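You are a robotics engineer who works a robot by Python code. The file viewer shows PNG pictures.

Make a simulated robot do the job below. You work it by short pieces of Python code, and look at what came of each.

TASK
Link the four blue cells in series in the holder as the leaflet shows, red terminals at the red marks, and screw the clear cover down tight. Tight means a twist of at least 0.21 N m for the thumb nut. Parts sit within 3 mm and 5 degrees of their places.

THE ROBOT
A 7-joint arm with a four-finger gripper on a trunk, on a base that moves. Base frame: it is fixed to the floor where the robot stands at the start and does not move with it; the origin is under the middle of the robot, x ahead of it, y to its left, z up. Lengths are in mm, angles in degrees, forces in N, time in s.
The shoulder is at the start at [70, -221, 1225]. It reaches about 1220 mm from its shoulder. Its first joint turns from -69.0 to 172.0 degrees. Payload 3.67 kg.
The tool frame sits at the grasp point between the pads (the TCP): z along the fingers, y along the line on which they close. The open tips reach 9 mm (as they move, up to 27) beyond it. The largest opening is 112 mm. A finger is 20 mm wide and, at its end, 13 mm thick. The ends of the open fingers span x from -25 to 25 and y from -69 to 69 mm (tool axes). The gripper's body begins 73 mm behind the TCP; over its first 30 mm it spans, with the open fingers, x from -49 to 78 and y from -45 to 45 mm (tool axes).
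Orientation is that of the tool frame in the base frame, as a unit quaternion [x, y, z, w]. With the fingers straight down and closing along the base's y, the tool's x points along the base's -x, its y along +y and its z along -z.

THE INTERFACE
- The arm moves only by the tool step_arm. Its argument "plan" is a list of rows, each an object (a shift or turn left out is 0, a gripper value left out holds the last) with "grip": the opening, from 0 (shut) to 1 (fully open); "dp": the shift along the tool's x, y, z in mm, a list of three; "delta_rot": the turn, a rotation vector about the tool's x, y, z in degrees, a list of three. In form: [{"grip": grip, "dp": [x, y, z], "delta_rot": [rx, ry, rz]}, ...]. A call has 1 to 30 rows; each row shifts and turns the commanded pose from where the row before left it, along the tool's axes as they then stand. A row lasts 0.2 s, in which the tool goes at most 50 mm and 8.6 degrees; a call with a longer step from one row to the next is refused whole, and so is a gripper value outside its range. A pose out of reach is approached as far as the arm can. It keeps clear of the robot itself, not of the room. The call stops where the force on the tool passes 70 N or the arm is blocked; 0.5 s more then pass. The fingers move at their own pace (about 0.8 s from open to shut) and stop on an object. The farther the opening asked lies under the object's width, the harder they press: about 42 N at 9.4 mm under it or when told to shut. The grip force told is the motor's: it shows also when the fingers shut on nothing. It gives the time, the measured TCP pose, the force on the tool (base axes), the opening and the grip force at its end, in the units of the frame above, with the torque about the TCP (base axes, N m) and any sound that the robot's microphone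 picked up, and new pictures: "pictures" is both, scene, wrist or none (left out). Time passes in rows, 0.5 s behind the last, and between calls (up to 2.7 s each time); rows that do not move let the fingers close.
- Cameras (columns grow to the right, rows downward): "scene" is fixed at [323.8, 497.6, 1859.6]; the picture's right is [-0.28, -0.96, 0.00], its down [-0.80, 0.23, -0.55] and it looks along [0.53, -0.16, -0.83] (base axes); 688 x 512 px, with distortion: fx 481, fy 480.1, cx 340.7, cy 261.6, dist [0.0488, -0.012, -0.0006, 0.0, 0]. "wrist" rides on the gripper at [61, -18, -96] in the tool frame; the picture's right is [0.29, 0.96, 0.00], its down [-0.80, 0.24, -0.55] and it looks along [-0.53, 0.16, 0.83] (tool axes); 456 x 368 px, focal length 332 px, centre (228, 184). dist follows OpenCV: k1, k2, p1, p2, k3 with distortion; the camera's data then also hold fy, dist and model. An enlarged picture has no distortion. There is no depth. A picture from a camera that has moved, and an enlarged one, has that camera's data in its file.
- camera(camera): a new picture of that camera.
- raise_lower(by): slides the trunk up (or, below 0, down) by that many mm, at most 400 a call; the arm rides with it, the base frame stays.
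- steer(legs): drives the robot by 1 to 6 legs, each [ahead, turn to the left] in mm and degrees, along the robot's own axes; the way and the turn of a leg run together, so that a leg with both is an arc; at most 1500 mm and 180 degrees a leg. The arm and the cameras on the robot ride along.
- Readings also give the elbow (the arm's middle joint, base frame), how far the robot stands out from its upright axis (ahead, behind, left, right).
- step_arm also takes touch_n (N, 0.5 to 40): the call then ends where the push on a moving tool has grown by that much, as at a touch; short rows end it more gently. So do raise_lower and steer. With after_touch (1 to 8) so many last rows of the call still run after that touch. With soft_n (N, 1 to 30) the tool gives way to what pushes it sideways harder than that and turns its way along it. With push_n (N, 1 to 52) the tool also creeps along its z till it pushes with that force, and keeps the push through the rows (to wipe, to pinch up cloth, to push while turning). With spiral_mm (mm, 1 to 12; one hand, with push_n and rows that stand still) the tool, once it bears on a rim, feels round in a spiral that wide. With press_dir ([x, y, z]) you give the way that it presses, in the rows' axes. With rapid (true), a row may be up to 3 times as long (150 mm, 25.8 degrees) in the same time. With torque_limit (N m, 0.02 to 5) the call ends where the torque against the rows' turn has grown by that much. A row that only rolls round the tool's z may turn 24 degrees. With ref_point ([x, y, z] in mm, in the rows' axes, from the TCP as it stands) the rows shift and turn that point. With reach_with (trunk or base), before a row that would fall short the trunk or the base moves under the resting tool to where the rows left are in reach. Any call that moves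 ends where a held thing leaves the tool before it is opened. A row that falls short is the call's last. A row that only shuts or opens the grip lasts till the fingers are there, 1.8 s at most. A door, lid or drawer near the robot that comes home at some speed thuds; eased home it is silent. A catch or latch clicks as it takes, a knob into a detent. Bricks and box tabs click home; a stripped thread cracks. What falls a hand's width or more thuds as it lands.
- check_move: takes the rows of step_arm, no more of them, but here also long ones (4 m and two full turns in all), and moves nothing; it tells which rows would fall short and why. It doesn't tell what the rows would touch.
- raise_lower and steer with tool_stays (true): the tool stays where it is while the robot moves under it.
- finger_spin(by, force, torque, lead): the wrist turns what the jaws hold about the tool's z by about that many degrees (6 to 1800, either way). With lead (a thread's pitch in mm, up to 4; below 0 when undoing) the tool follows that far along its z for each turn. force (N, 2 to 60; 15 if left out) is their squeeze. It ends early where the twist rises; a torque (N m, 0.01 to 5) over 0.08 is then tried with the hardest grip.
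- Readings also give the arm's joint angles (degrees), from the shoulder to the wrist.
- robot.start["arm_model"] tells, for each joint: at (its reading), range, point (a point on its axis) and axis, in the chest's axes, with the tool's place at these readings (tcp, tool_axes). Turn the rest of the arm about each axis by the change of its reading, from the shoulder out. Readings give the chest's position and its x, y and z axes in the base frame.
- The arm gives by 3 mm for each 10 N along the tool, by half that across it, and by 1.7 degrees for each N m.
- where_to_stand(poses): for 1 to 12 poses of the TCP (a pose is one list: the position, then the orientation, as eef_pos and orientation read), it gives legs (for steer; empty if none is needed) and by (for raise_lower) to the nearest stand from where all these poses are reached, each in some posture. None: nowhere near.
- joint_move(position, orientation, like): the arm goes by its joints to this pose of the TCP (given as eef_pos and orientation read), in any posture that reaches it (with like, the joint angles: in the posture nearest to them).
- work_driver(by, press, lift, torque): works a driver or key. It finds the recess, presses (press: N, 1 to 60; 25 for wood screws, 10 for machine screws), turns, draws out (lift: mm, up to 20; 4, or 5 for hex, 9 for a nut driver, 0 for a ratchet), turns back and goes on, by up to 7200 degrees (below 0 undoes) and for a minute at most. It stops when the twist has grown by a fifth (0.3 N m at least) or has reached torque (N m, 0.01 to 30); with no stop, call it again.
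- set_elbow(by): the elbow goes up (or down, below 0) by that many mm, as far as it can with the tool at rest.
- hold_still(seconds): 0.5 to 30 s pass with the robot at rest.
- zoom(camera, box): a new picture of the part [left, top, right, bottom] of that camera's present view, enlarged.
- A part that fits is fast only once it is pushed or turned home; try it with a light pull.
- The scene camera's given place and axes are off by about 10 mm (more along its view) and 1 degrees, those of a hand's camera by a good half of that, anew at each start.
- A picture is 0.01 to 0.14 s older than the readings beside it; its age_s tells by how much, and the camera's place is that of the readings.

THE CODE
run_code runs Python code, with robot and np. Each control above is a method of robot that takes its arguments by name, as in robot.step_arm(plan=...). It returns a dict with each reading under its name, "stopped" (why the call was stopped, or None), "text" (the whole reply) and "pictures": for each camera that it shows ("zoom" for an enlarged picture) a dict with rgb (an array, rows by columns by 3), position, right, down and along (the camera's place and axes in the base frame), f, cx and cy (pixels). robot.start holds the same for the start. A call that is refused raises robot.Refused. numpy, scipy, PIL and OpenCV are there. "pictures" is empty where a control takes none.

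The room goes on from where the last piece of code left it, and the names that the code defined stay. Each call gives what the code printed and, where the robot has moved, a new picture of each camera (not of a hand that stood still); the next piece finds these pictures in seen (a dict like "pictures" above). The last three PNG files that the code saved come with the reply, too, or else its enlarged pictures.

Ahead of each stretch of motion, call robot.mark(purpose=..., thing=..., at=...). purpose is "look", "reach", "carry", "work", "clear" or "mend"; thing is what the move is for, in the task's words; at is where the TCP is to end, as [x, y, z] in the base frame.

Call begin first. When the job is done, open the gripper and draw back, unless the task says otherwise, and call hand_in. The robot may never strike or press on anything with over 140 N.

Request:
begin()

```text
The code runs in /workdir/runs/start0.
clock: 0.0
eef_pos: [623.9, -98.7, 1229.9]
orientation: [-0.001, 1.0, -0.001, 0.0]
contact_force: [-0.9, 0.1, -0.6]
moment: [0.0, 0.02, 0.02]
gripper_width: 112.1
gripper_force: 0.0
joint angles: [162.1, 8.3, 21.3, 113.5, -17.3, -53.7, 28.7]
elbow: [258.9, -281.8, 1705.4]
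trunk travel left (down, up): [-673.0, 167.0]
robot x, y, heading: [-1.2, 0.8, -0.1]
stands out: [692.0, 280.0, 300.0, 361.0]
chest position: [-0.3, 0.1, 1226.2]
chest axes: [[1.0, 0.0, -0.0001], [0.0, 1.0, 0.0003], [0.0001, -0.0003, 1.0]]
at 0 s; pictures: scene, wrist
```

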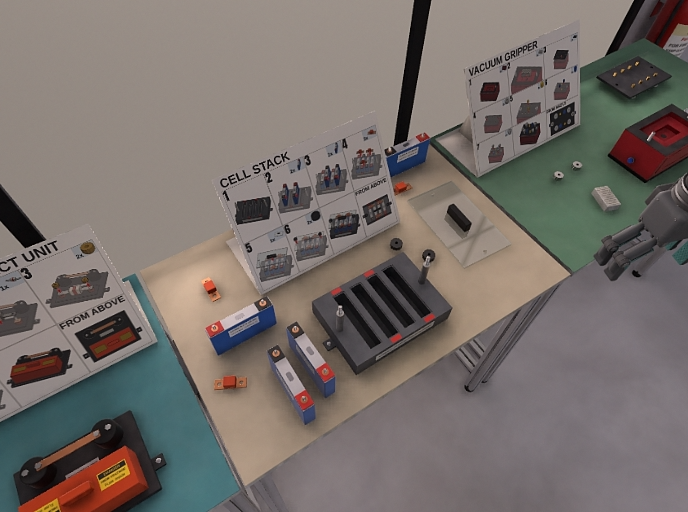

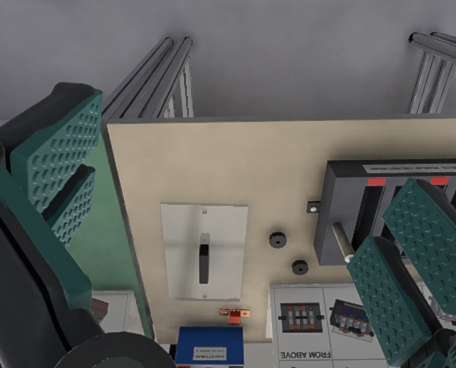

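```python
import cv2, json
from PIL import Image
print(robot.start.keys())
print(robot.start['arm_model'])
for k,v in robot.start['pictures'].items():
    print(k,{a:b for a,b in v.items() if a!='rgb'})
def Z(cam,box,name):
    r=robot.zoom(camera=cam,box=box)
    p=r['pictures']['zoom']
    Image.fromarray(p['rgb']).save(name)
    return p
p=Z('scene',[205,105,405,295],'a.png')
print(p['rgb'].shape,{a:b for a,b in p.items() if a!='rgb'})
p=Z('scene',[215,160,315,235],'b.png')
p=Z('scene',[295,120,395,200],'c.png')
```

```text
dict_keys(['stopped', 'text', 'clock', 'eef_pos', 'orientation', 'contact_force', 'moment', 'gripper_width', 'gripper_force', 'joint angles', 'elbow', 'trunk travel left (down, up)', 'robot x, y, heading', 'stands out', 'chest position', 'chest axes', 'pictures', 'arm_model'])
{'at': [162.1, 8.29, 21.26, 113.48, -17.28, -53.68, 28.67], 'range': [[-66.0, 170.0], [-23.0, 147.0], [-147.0, 147.0], [2.0, 144.0], [-164.0, 164.0], [-115.0, 115.0], [-172.0, 172.0]], 'point': [[69.8, -135.8, 0.1], [69.8, -221.2, 0.2], [117.3, -243.6, 147.1], [260.9, -282.9, 481.2], [392.9, -223.2, 418.4], [623.7, -97.0, 225.1], [623.7, -97.1, 170.1]], 'axis': [[0.0, -1.0, 0.0003], [0.9516, -0.0001, -0.3072], [0.304, -0.144, 0.9417], [-0.3038, 0.9223, 0.2391], [0.7071, 0.3864, -0.5922], [0.4797, -0.8774, 0.0003], [0.0003, -0.0002, -1.0]], 'slides': [False, False, False, False, False, False, False], 'tcp': [623.7, -97.1, 3.6], 'tool_axes': [[-1.0, 0.0001, -0.0003], [0.0001, 1.0, -0.0002], [0.0003, -0.0002, -1.0]]}
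scene {'position': array([ 323.8,  497.6, 1859.6]), 'right': array([-0.2797, -0.9601,  0.    ]), 'down': array([-0.7989,  0.2328, -0.5546]), 'along': array([ 0.5325, -0.1551, -0.8321]), 'f': 481.0, 'cx': 340.7, 'cy': 261.6, 'fy': 480.1, 'dist': array([ 0.0488, -0.012 , -0.0006,  0.    ,  0.    ]), 'model': 'radial', 'age_s': 0.038}
wrist {'position': array([ 562.9, -114.5, 1324.4]), 'right': array([-2.877e-01,  9.577e-01,  2.000e-04]), 'down': array([0.7975, 0.2394, 0.5537]), 'along': array([ 0.5302,  0.1595, -0.8327]), 'f': 332.1, 'cx': 228.0, 'cy': 184.0, 'age_s': 0.048}
(510, 688, 3) {'position': array([ 323.8,  497.6, 1859.6]), 'right': array([-0.2797, -0.9601,  0.    ]), 'down': array([-0.7989,  0.2328, -0.5546]), 'along': array([ 0.5325, -0.1551, -0.8321]), 'f': 1294.2, 'cx': 439.2, 'cy': 419.5, 'age_s': 0.038}
at 0 s; pictures: a.png, b.png, c.png
```

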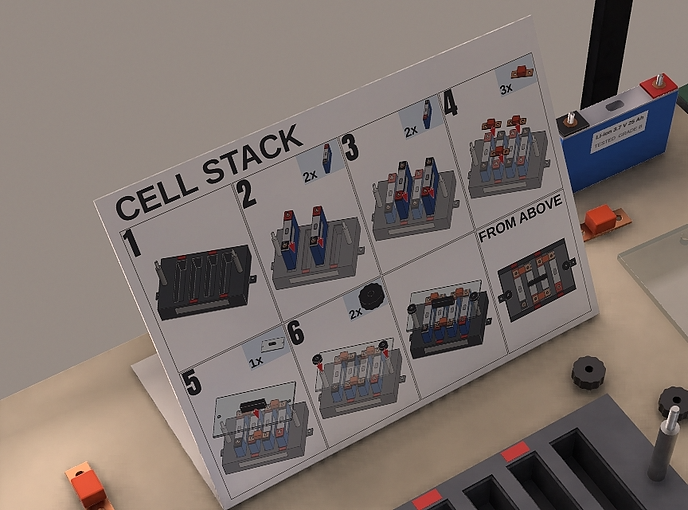

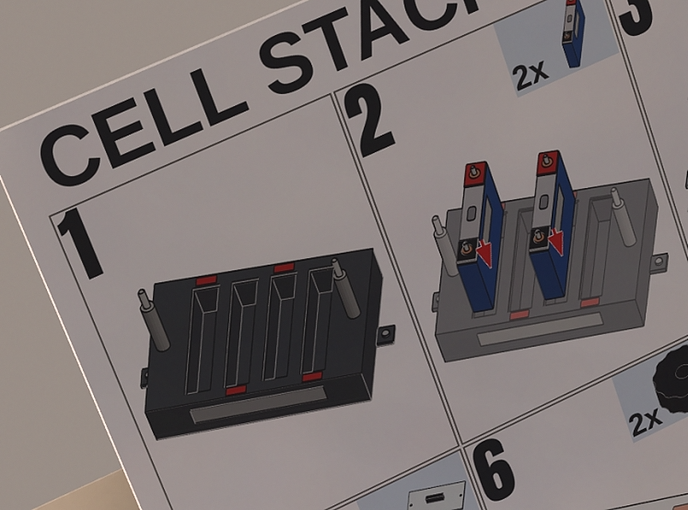

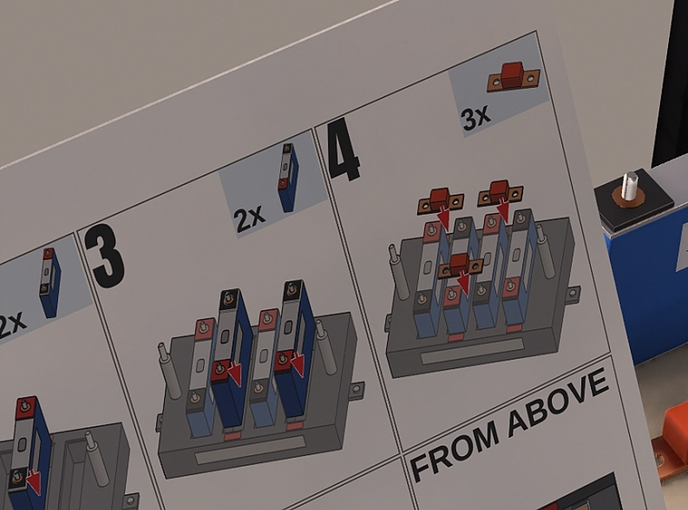

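```python
p=Z('scene',[325,175,405,245],'a.png')
p=Z('scene',[240,205,340,295],'b.png')
p=Z('scene',[300,235,460,385],'c.png')
```

```text
at 0 s; pictures: a.png, b.png, c.png
```

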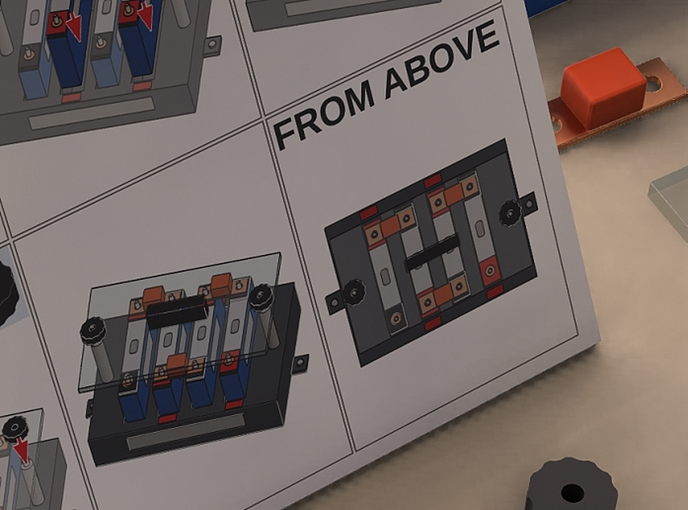

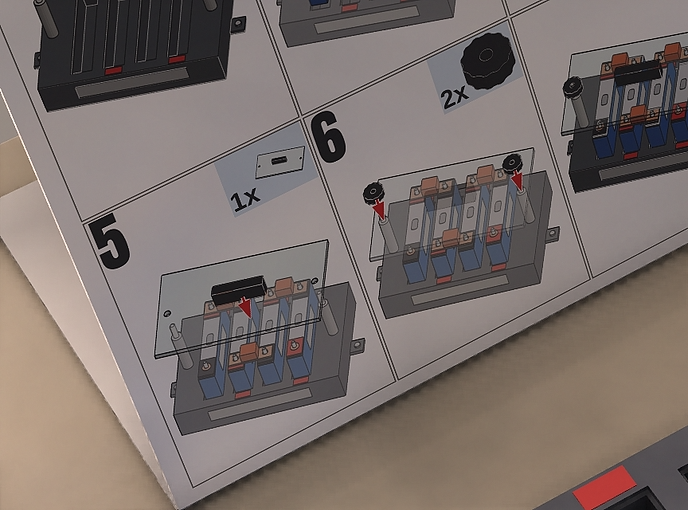

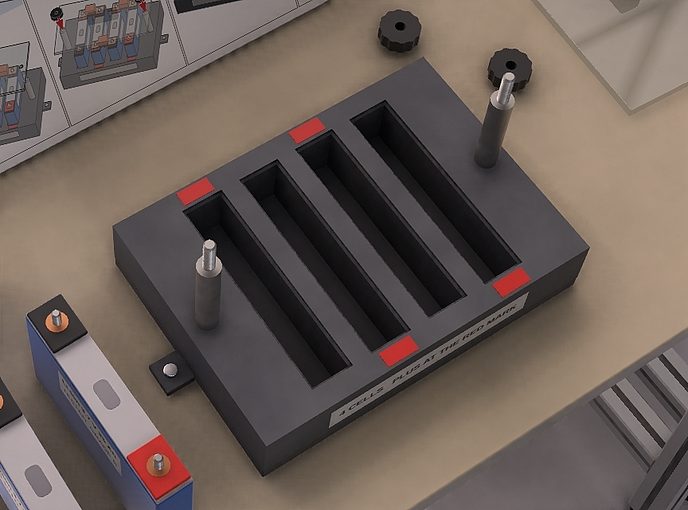

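```python
p=Z('scene',[190,265,350,435],'a.png')
p=Z('scene',[375,120,525,280],'b.png')
p=Z('wrist',[140,170,360,368],'c.png')
```

```text
at 0 s; pictures: a.png, b.png, c.png
```

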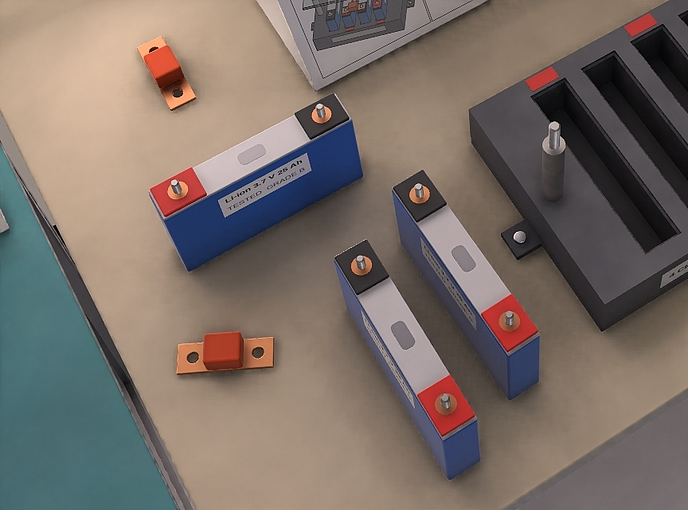

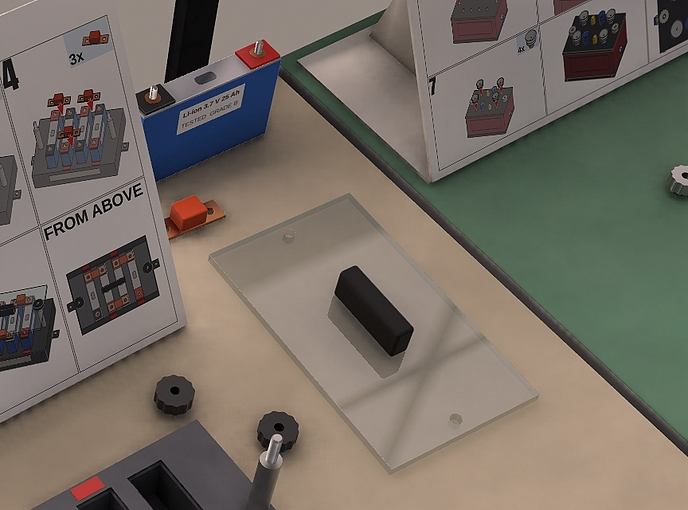

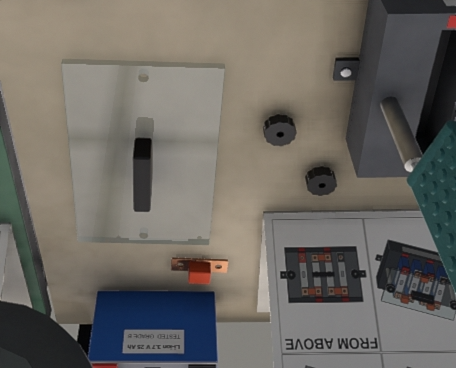

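```python
from scipy.spatial.transform import Rotation as Rot
from scipy.optimize import least_squares
np.set_printoptions(precision=2,suppress=True,linewidth=150)
PICS={}
def Z(cam,box,name,up=1):
    r=robot.zoom(camera=cam,box=[int(b) for b in box])
    p=dict(r['pictures']['zoom'])
    if up!=1:
        h,w=p['rgb'].shape[:2]
        p['rgb']=cv2.resize(p['rgb'],None,fx=up,fy=up,interpolation=cv2.INTER_CUBIC)
        p['f']*=up; p['cx']=(p['cx']+0.5)*up-0.5; p['cy']=(p['cy']+0.5)*up-0.5
    p['cam']=cam
    PICS[name]=p
    Image.fromarray(p['rgb']).save(name+'.png')
    return p
def ray(p,u,v):
    if isinstance(p,str): p=PICS[p]
    if 'dist' in p:
        K=np.array([[p['f'],0,p['cx']],[0,p['fy'],p['cy']],[0,0,1]])
        x,y=cv2.undistortPoints(np.array([[[u,v]]],float),K,np.array(p['dist']))[0,0]
    else:
        x=(u-p['cx'])/p['f']; y=(v-p['cy'])/p['f']
    d=p['along']+x*p['right']+y*p['down']
    return np.array(p['position'],float),d/np.linalg.norm(d)
def atz(p,u,v,z):
    o,d=ray(p,u,v); return o+d*(z-o[2])/d[2]
def tri(*obs):
    A=np.zeros((3,3));b=np.zeros(3);R=[]
    for p,u,v in obs:
        o,d=ray(p,u,v);M=np.eye(3)-np.outer(d,d);A+=M;b+=M@o;R.append((M,o))
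    X=np.linalg.solve(A,b)
    return X,[round(float(np.linalg.norm(M@(X-o))),2) for M,o in R]
r=robot.zoom(camera='wrist',box=[150,190,270,310]); print(r['text'], r.keys())
Z('scene',[400,170,520,275],'s_cov')
Z('wrist',[145,195,275,310],'w_cov',2)
Z('wrist',[260,150,456,300],'w_hold',2)
for k in PICS: print(k,PICS[k]['rgb'].shape,PICS[k]['f'],PICS[k]['cx'],PICS[k]['cy'])
```

```text
3.07 times; it has an f, cx and cy of its own dict_keys(['stopped', 'text', '3.07 times; it has an f, cx and cy of its own', 'pictures'])
s_cov (510, 688, 3) 2335.7 -232.3 444.3
w_cov (736, 912, 3) 2125.6 571.7 -69.9
w_hold (736, 912, 3) 1545.4 -148.3 177.7
at 0 s; pictures: s_cov.png, w_cov.png, w_hold.png
```

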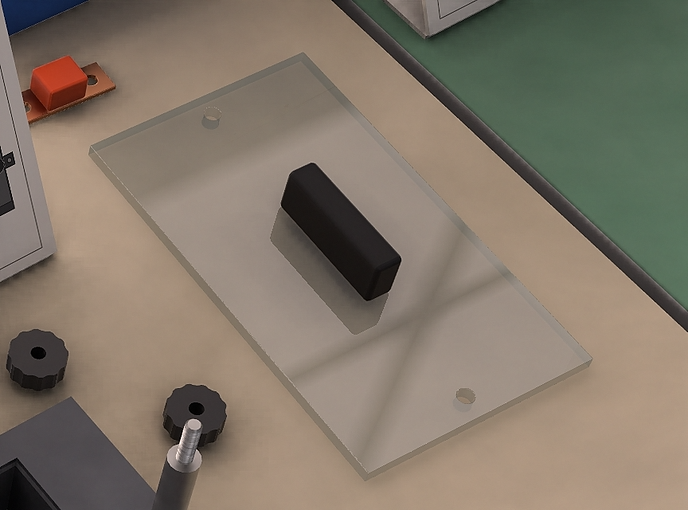

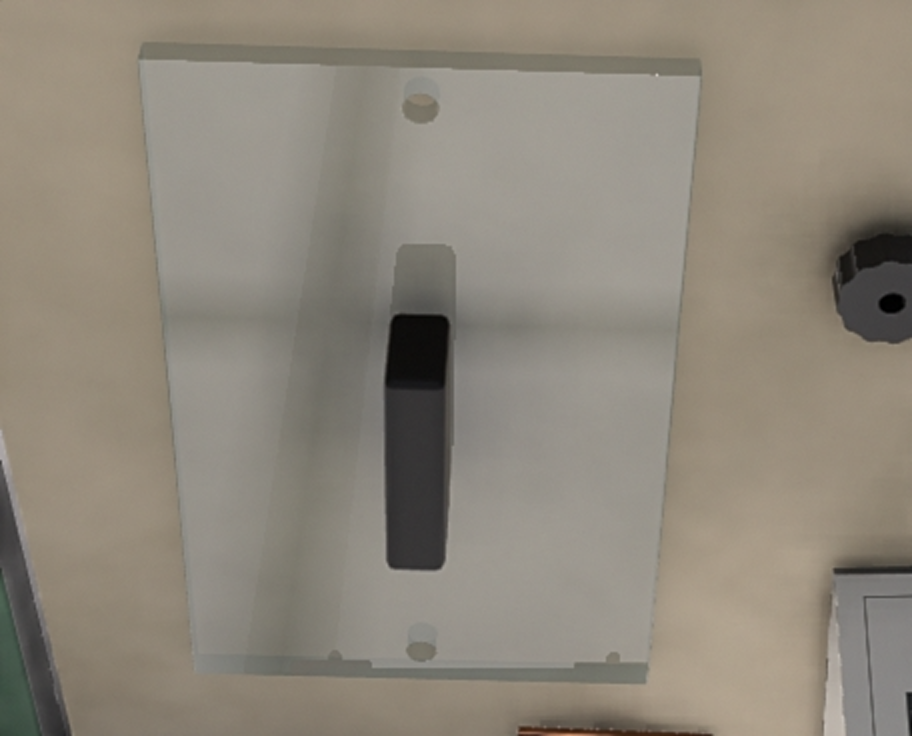

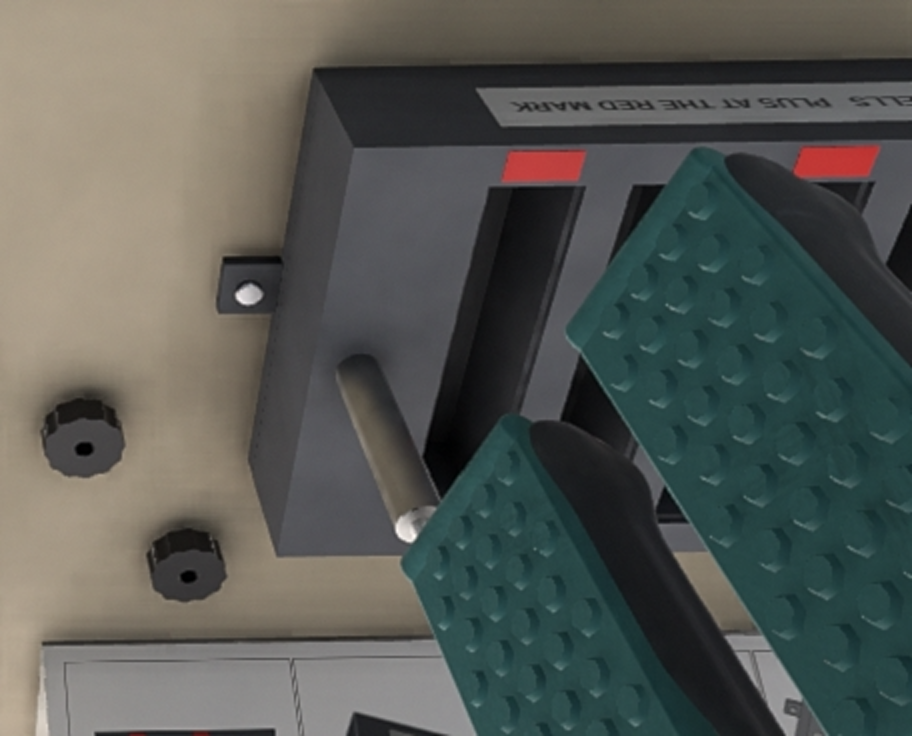

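```python
Z('scene',[305,245,455,378],'s_hold',2)
Z('scene',[255,315,345,430],'s_cells',2)
Z('scene',[195,270,285,400],'s_left',2)
print('cover corners top')
for a,b in [((592,359),(139,59)),((368,473),(701,76)),((90,147),(647,683)),((303,52),(194,672)),((465,395),(421,108)),((211,115),(421,649))]:
    print(tri(('s_cov',*a),('w_cov',*b)))
print('nuts')
print(tri(('s_cov',196,408),('w_hold',84,449)))
print(tri(('s_cov',38,353),('w_hold',188,577)))
print('holder far right corner',tri(('s_cov',72,397),('w_hold',277,555)))
```

```text
cover corners top
(array([ 901.82, -121.6 ,  875.52]), [15.46, 15.46])
(array([871.6 ,  20.22, 868.75]), [13.82, 13.82])
(array([1105.43,   81.07,  879.14]), [12.62, 12.62])
(array([1133.42,  -59.68,  885.18]), [13.26, 13.26])
(array([900.29, -47.95, 872.23]), [14.29, 14.29])
(array([1108.15,    7.11,  880.07]), [13.14, 13.14])
nuts
(array([925.24,  93.63, 880.3 ]), [12.74, 12.74])
(array([978.86, 159.92, 881.89]), [12.16, 12.16])
holder far right corner (array([925.56, 165.31, 916.34]), [11.49, 11.49])
at 0 s; pictures: s_hold.png, s_cells.png, s_left.png
```

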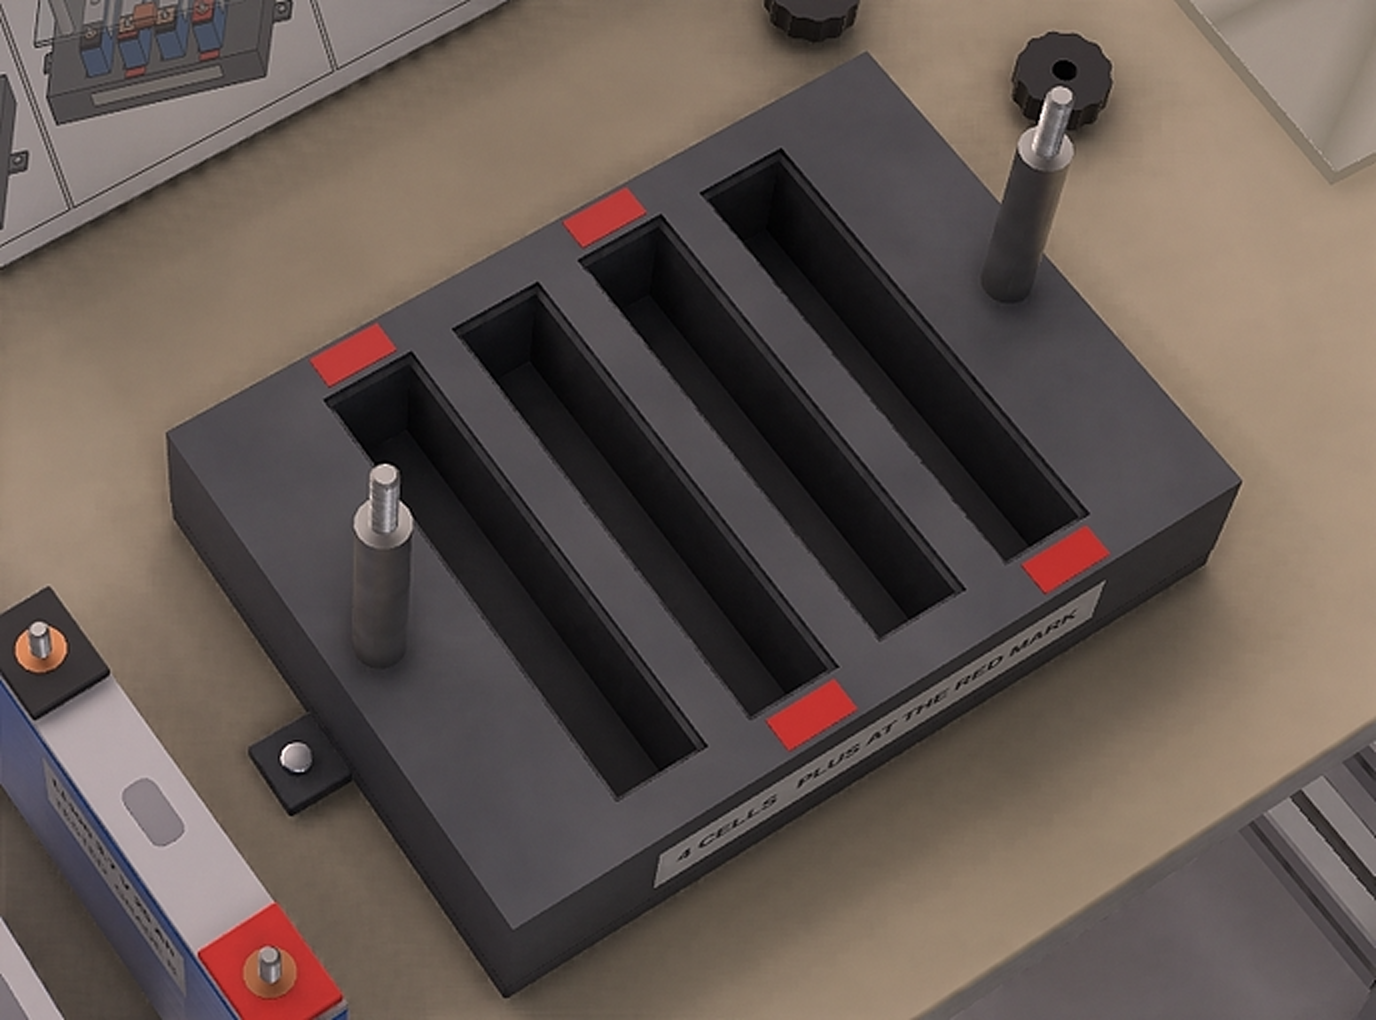

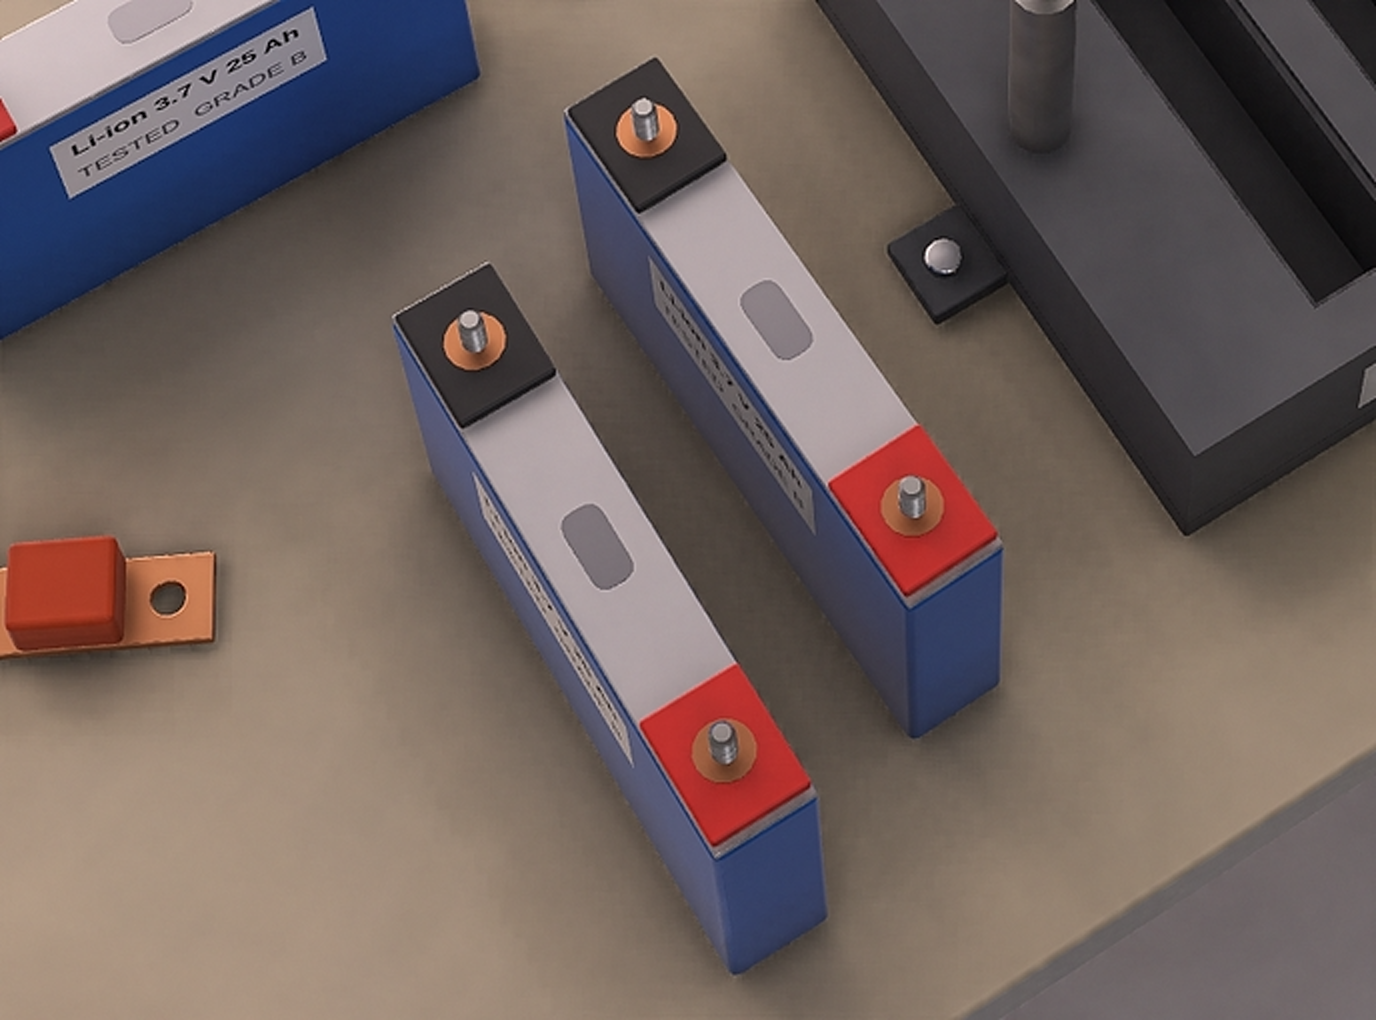

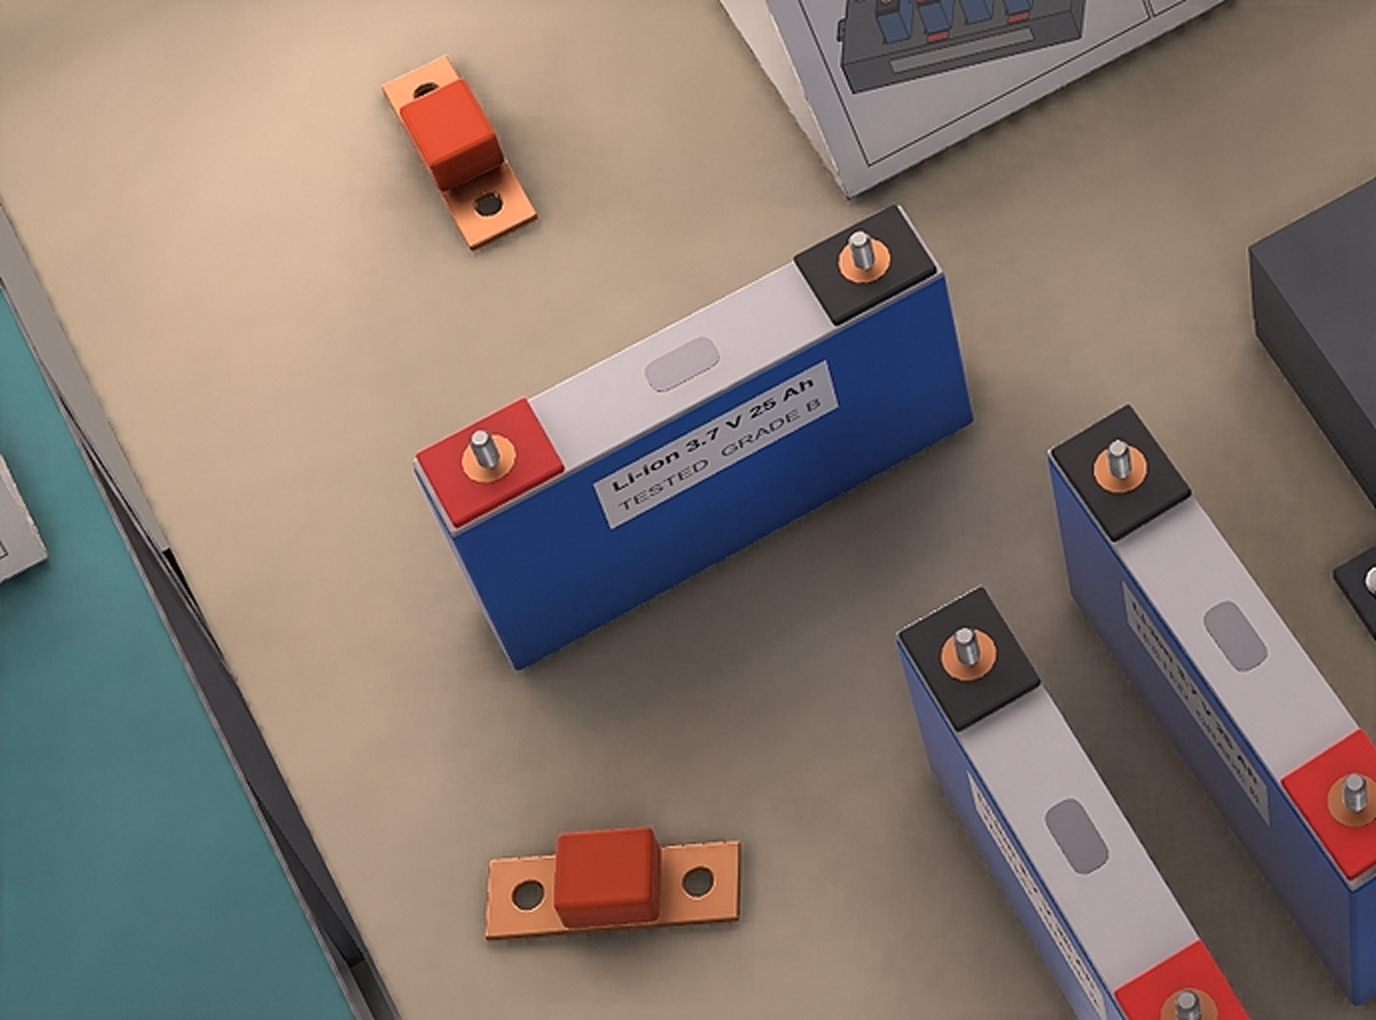

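```python
zt=870
def sc(n,u,v,z): return atz(n,u,v,z)
def height(n,top,bot,zb):
    B=atz(n,*bot,zb); o,d=ray(n,*top)
    t=np.dot(B[:2]-o[:2],d[:2])/np.dot(d[:2],d[:2]); P=o+t*d
    return P[2]-zb, np.linalg.norm(P[:2]-B[:2])
print('holder h',height('s_hold',(513,929),(505,997),zt),height('s_hold',(1242,482),(1206,565),zt))
print('cell h',height('s_cells',(719,853),(735,976),zt),height('s_left',(455,533),(519,671),zt))
zh=zt+40
C=[sc('s_hold',*q,zh) for q in [(513,929),(1242,482),(867,51),(166,432)]]
print(np.array(C)); print([np.linalg.norm(C[i]-C[(i+1)%4]) for i in range(4)])
slots=[[(324,400),(412,351),(708,746),(617,800)],[(452,329),(540,282),(839,667),(750,719)],[(578,260),(662,214),(966,590),(880,640)],[(700,193),(782,148),(1090,514),(1006,564)]]
S=[]
for s in slots:
    P=np.array([sc('s_hold',*q,zh) for q in s]); S.append(P.mean(0))
    d=(P[0]+P[1]-P[2]-P[3])/2
    print(P.mean(0),[round(np.linalg.norm(P[i]-P[(i+1)%4]),1) for i in range(4)],np.degrees(np.arctan2(d[1],d[0])))
print(np.linalg.norm(np.diff(S,axis=0),axis=1))
print('post',sc('s_hold',379,642,zh),sc('s_hold',1007,279,zh),height('s_hold',(384,522),(379,642),zh),height('s_hold',(385,475),(379,642),zh))
zc=zt+94
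for n,red,blk in [('s_cells',(912,507),(646,130)),('s_cells',(724,750),(474,342)),('s_left',(488,457),(864,260))]:
    a=sc(n,*red,zc);b=sc(n,*blk,zc);d=a-b
    print('cell',(a+b)/2,np.linalg.norm(d),np.degrees(np.arctan2(d[1],d[0])))
for a,b in [((528,895),(698,881)),((488,204),(426,94))]:
    a=sc('s_left',*a,zt+2);b=sc('s_left',*b,zt+2);d=a-b
    print('link',(a+b)/2,np.linalg.norm(d),np.degrees(np.arctan2(d[1],d[0])))
PICS['s0']=dict(robot.start['pictures']['scene'],cam='scene'); PICS['w0']=dict(robot.start['pictures']['wrist'],cam='wrist')
for q in [(244,485),(571,273),(140,270),(428,142),(252,297),(400,224)]: print(q,sc('s0',*q,zt))
Z('scene',[370,120,450,205],'s_far',2)
Z('wrist',[165,290,285,368],'w_far',2)
Z('scene',[585,165,688,290],'s_grip0',2)
```

```text
holder h (np.float64(50.88311906960155), np.float64(0.80259631653399)) (np.float64(52.77001961022961), np.float64(0.624914417359159))
cell h (np.float64(91.9323488617049), np.float64(2.3413865921512853)) (np.float64(88.28503720484946), np.float64(2.2054132191163984))
[[672.11 361.07 910.  ]
 [743.11 116.9  910.  ]
 [917.18 168.32 910.  ]
 [846.68 413.22 910.  ]]
[np.float64(254.27997270246397), np.float64(181.5064445200921), np.float64(254.8470993135341), np.float64(182.19870070847415)]
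[776.16 329.36 910.  ] [np.float64(30.9), np.float64(151.1), np.float64(30.5), np.float64(150.7)] 16.666752107237418
[788.67 285.95 910.  ] [np.float64(31.3), np.float64(150.8), np.float64(30.5), np.float64(150.7)] 16.595373074835443
[801.26 242.68 910.  ] [np.float64(30.8), np.float64(151.0), np.float64(30.1), np.float64(150.6)] 16.592973072057305
[813.8  199.48 910.  ] [np.float64(30.8), np.float64(150.7), np.float64(30.4), np.float64(150.6)] 16.602614116535634
[45.18 45.06 44.98]
post [764.16 372.09 910.  ] [826.72 157.03 910.  ] (np.float64(72.95832626156721), np.float64(1.4905048603061442)) (np.float64(99.2762541436241), np.float64(1.7782454530089071))
cell [710.48 448.96 964.  ] 109.91013280100084 -161.45673973115512
cell [670.29 499.39 964.  ] 109.47339249525801 -163.24960341828617
cell [826.84 571.18 964.  ] 109.6086670174641 105.93230804639082
link [724.97 622.48 872.  ] 45.365766107454135 78.65294083204044
link [967.34 631.51 872.  ] 45.674379793170715 -163.7740093012719
(244, 485) [524.27 627.74 870.  ]
(571, 273) [ 769.97 -210.26  870.  ]
(140, 270) [1069.52  787.26  870.  ]
(428, 142) [1292.56  -52.64  870.  ]
(252, 297) [919.16 541.55 870.  ]
(400, 224) [1027.11  131.81  870.  ]
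at 0 s; pictures: s_far.png, w_far.png, s_grip0.png
```

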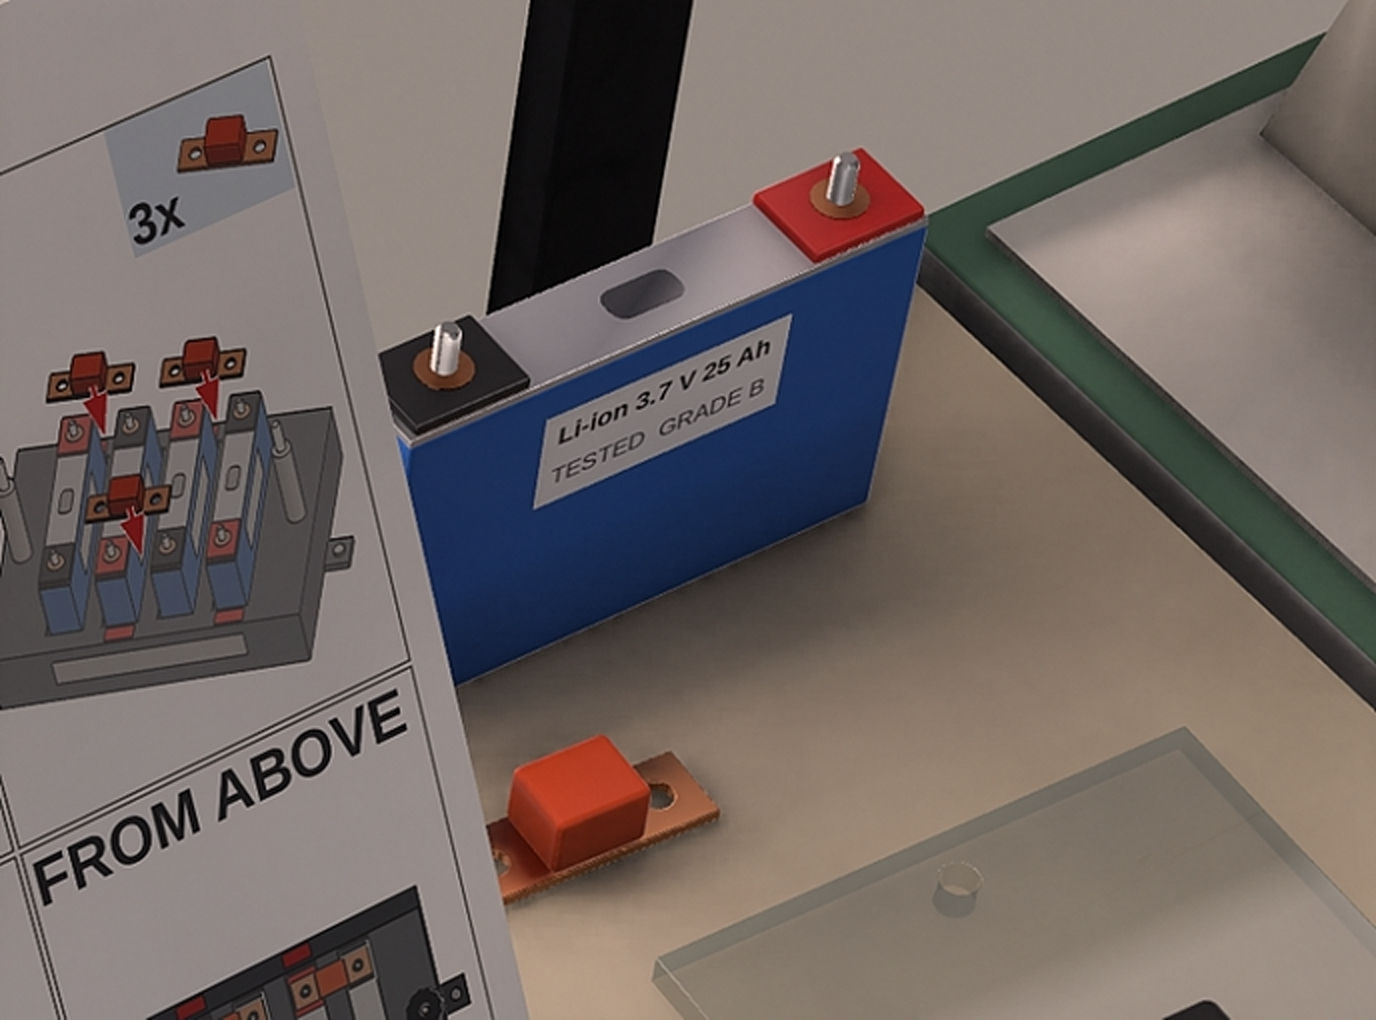

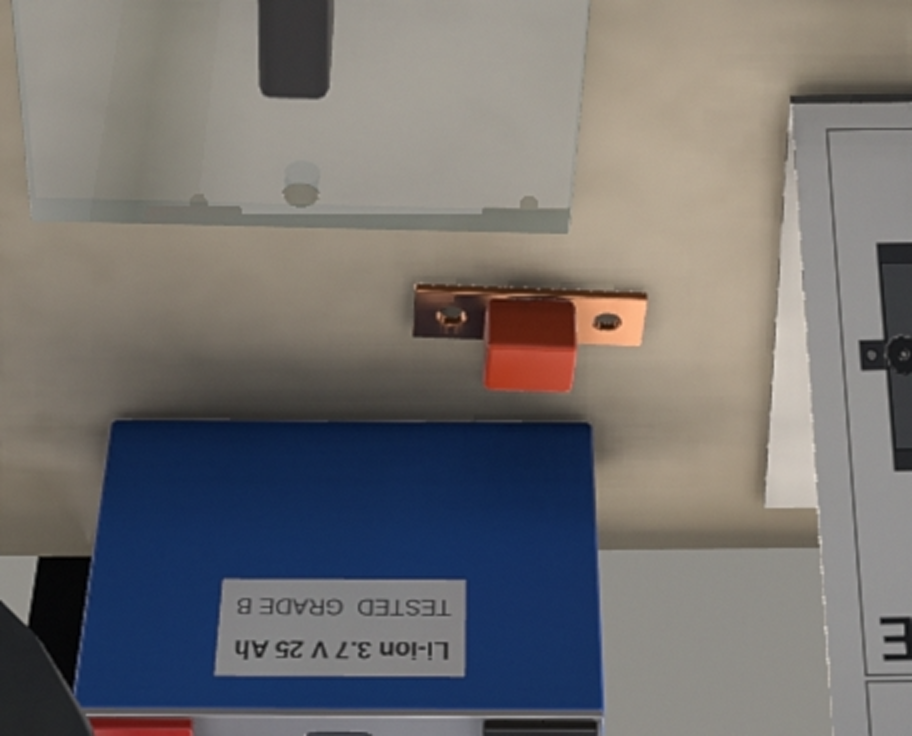

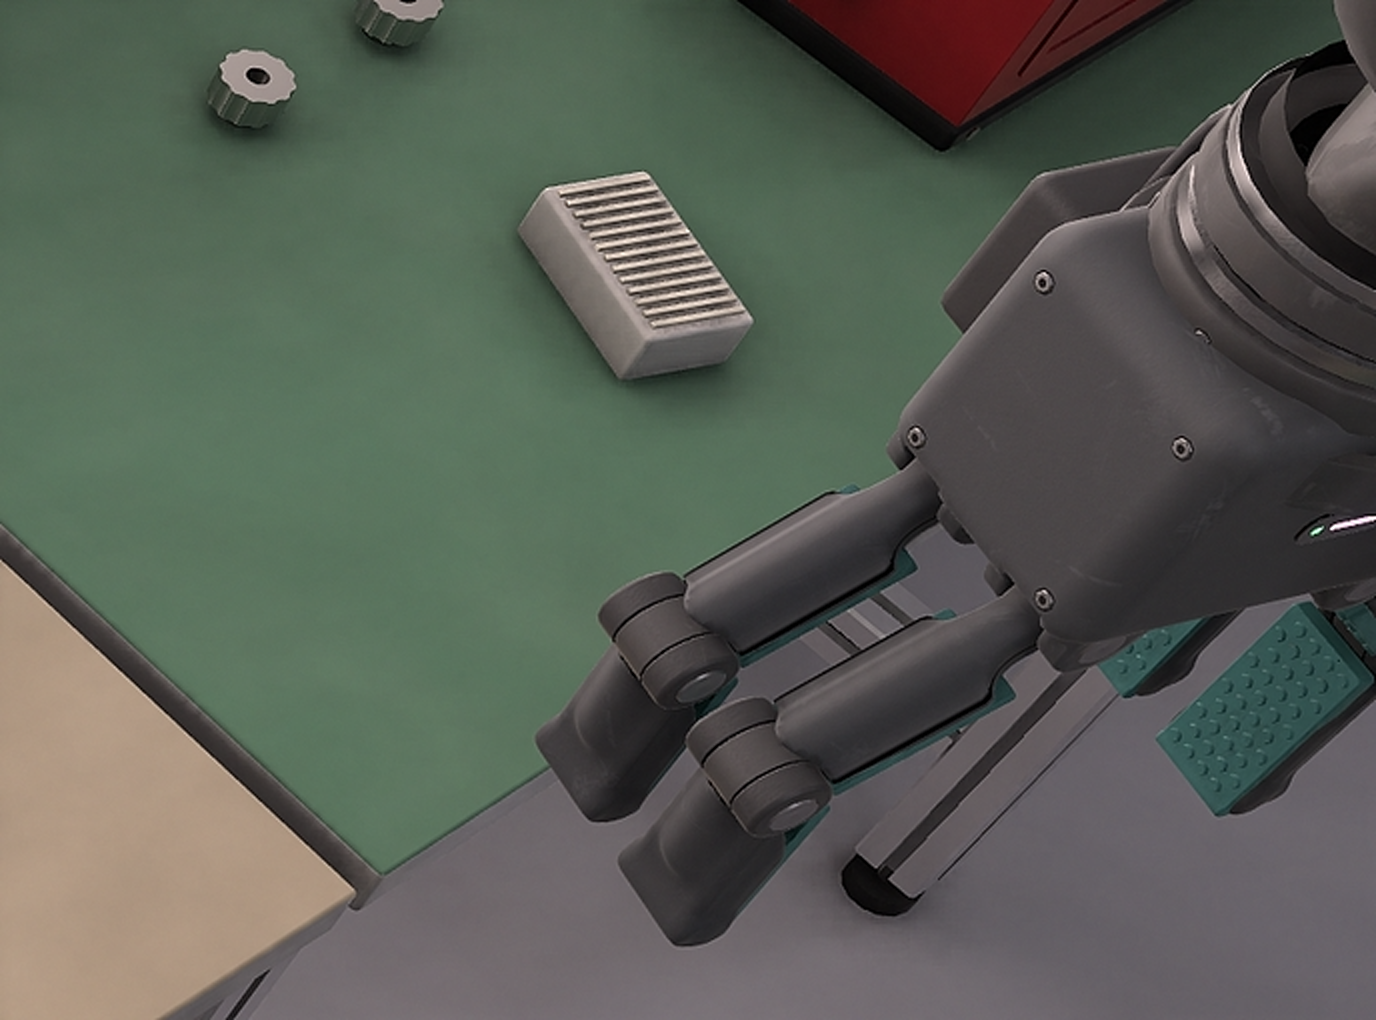

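```python
def Rpsi(psi): return Rot.from_euler('z',psi,degrees=True)*Rot.from_quat([0,1,0,0])
def pose(x,y,z,psi): return [x,y,z]+list(Rpsi(psi).as_quat())
a=sc('s_far',840,198,964);b=sc('s_far',444,370,964);print('D',(a+b)/2,np.linalg.norm(a-b),np.degrees(np.arctan2(*(a-b)[1::-1])))
a=sc('s_far',661,796,873);b=sc('s_far',497,864,873);print('L3',(a+b)/2,np.linalg.norm(a-b),np.degrees(np.arctan2(*(a-b)[1::-1])))
T=dict(A=(710,449,965,18),B=(670,499,965,17),C=(827,571,965,106),D=(1230,45,965,-74),Dup=(1230,45,1100,-74),L1=(725,622,900,79),L2=(967,631,900,16),L3=(1150,75,900,106),H=(795,264,1100,17),H2=(742,248,1000,107),H3=(742,248,1000,-73),cov=(1000,-20,910,16))
print(robot.where_to_stand(poses=[pose(*t) for t in T.values()])['text'])
AM=robot.start['arm_model']
def fk(q):
    R=Rot.identity();t=np.zeros(3);pts=[]
    for i in range(7):
        p=np.array(AM['point'][i]);ax=np.array(AM['axis'][i]);ax/=np.linalg.norm(ax)
        pts.append(R.apply(p)+t)
        Ri=Rot.from_rotvec(ax*np.radians(q[i]-AM['at'][i]))
        t=R.apply(p-Ri.apply(p))+t;R=R*Ri
    return R.apply(AM['tcp'])+t,R*Rot.from_matrix(np.array(AM['tool_axes']).T),pts
lo,hi=np.array(AM['range']).T
def ik(P,R,q0):
    def f(q):
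        p,r,pts=fk(q)
        return np.r_[p-P,(r*R.inv()).as_rotvec()*300,(q-q0)[:3]*0.01]
    s=least_squares(f,np.clip(q0,lo+1,hi-1),bounds=(lo,hi)); return s.x,np.linalg.norm(s.fun[:6])
for L,th in [(250,40),(220,35)]:
    t=np.radians(th);B=np.array([L/t*np.sin(t),L/t*(1-np.cos(t)),1226]);Rb=Rot.from_euler('z',th,degrees=True)
    print(L,th,B,B+Rb.apply([624,-99,4]))
    for k,v in T.items():
        q,e=ik(Rb.inv().apply(np.array(v[:3])-B),Rb.inv()*Rpsi(v[3]),np.array(AM['at']))
        print(k,q.round(0),round(e,1))
```

```text
D [1211.03   57.08  964.  ] 107.19854542518821 -75.46173639504012
L3 [1137.49   89.45  873.  ] 43.923003693800084 -78.17182550392862
legs: [[0.0, 36.9], [375.0, 0.0], [0.0, -21.9]]
by: -100.0
250 40 [ 230.18   83.78 1226.  ] [ 771.83  409.04 1230.  ]
A [140.  -2.  23. 120. -31. -26.  69.] 0.0
B [140.  -7.  27. 116. -27. -27.  72.] 0.0
C [130.  -3.  21.  95. -22. -39. -33.] 0.0
D [135.  42.  -4.  81. -33. -50. 102.] 0.0
Dup [146.  41.  -4.  80. -35. -61. 103.] 0.0
L1 [126. -12.  24.  94. -23. -34.   5.] 0.0
L2 [114.  -2.  18.  68. -21. -49.  47.] 0.0
L3 [134.  39.  -7.  93. -35. -38. -71.] 0.0
H [161.  16.   9. 130. -31. -36.  52.] 0.0
H2 [152.  13.   9. 138. -47. -22. -20.] 0.0
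H3 [152.  13.   9. 138. -47. -22. 160.] 0.0
cov [149.  36. -24. 117. -38. -23.  20.] 0.0
220 35 [ 206.57   65.13 1226.  ] [ 774.51  341.95 1230.  ]
A [138.  -6.  25. 113. -26. -29.  63.] 0.0
B [138. -11.  29. 109. -23. -31.  66.] 0.0
C [127.  -8.  23.  86. -19. -44. -36.] 0.0
D [127.  35.   2.  73. -28. -53.  99.] 0.0
Dup [136.  35.   3.  72. -30. -63. 100.] 0.0
L1 [124. -16.  26.  86. -21. -39.   0.] 0.0
L2 [109.  -8.  20.  56. -20. -56.  44.] 0.0
L3 [127.  32.   0.  86. -30. -41. -74.] 0.0
H [156.  12.  14. 124. -27. -38.  48.] 0.0
H2 [149.   9.  14. 132. -39. -24. -28.] 0.0
H3 [149.   9.  14. 132. -39. -24. 152.] 0.0
cov [143.  35. -13. 112. -41. -28.  24.] 0.0
at 0 s; pictures: scene, wrist
```

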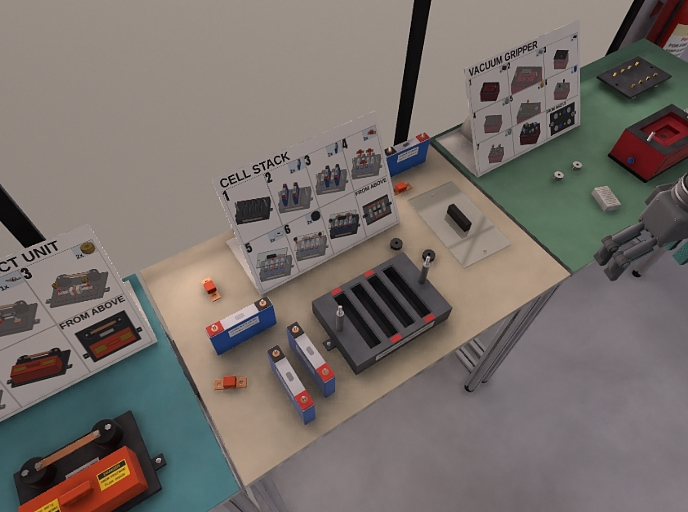

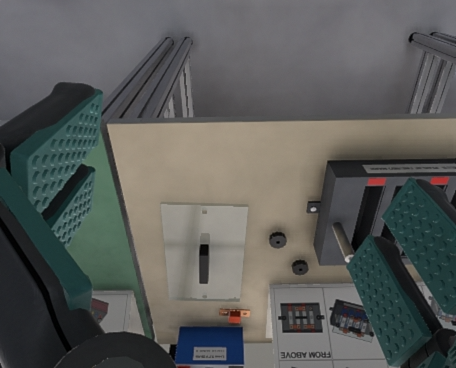

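```python
Z('wrist',[0,70,140,250],'w0_fl',2)
Z('wrist',[330,165,456,280],'w0_fr',2)
Z('wrist',[250,150,400,290],'w0_h2',2)
print(PICS['w0_fl']['position'],PICS['w0_fr']['position'],PICS['w0']['position'])
for k in ['w0_fl','w0_fr','w0']: print([list(PICS[k][a]) for a in ('right','down','along')])
```

```text
[ 562.9 -114.5 1324.4] [ 562.9 -114.5 1324.4] [ 562.9 -114.5 1324.4]
[[np.float64(-0.2877), np.float64(0.9577), np.float64(0.0002)], [np.float64(0.7975), np.float64(0.2394), np.float64(0.5537)], [np.float64(0.5302), np.float64(0.1595), np.float64(-0.8327)]]
[[np.float64(-0.2877), np.float64(0.9577), np.float64(0.0002)], [np.float64(0.7975), np.float64(0.2394), np.float64(0.5537)], [np.float64(0.5302), np.float64(0.1595), np.float64(-0.8327)]]
[[np.float64(-0.2877), np.float64(0.9577), np.float64(0.0002)], [np.float64(0.7975), np.float64(0.2394), np.float64(0.5537)], [np.float64(0.5302), np.float64(0.1595), np.float64(-0.8327)]]
at 0 s; pictures: w0_fl.png, w0_fr.png, w0_h2.png
```

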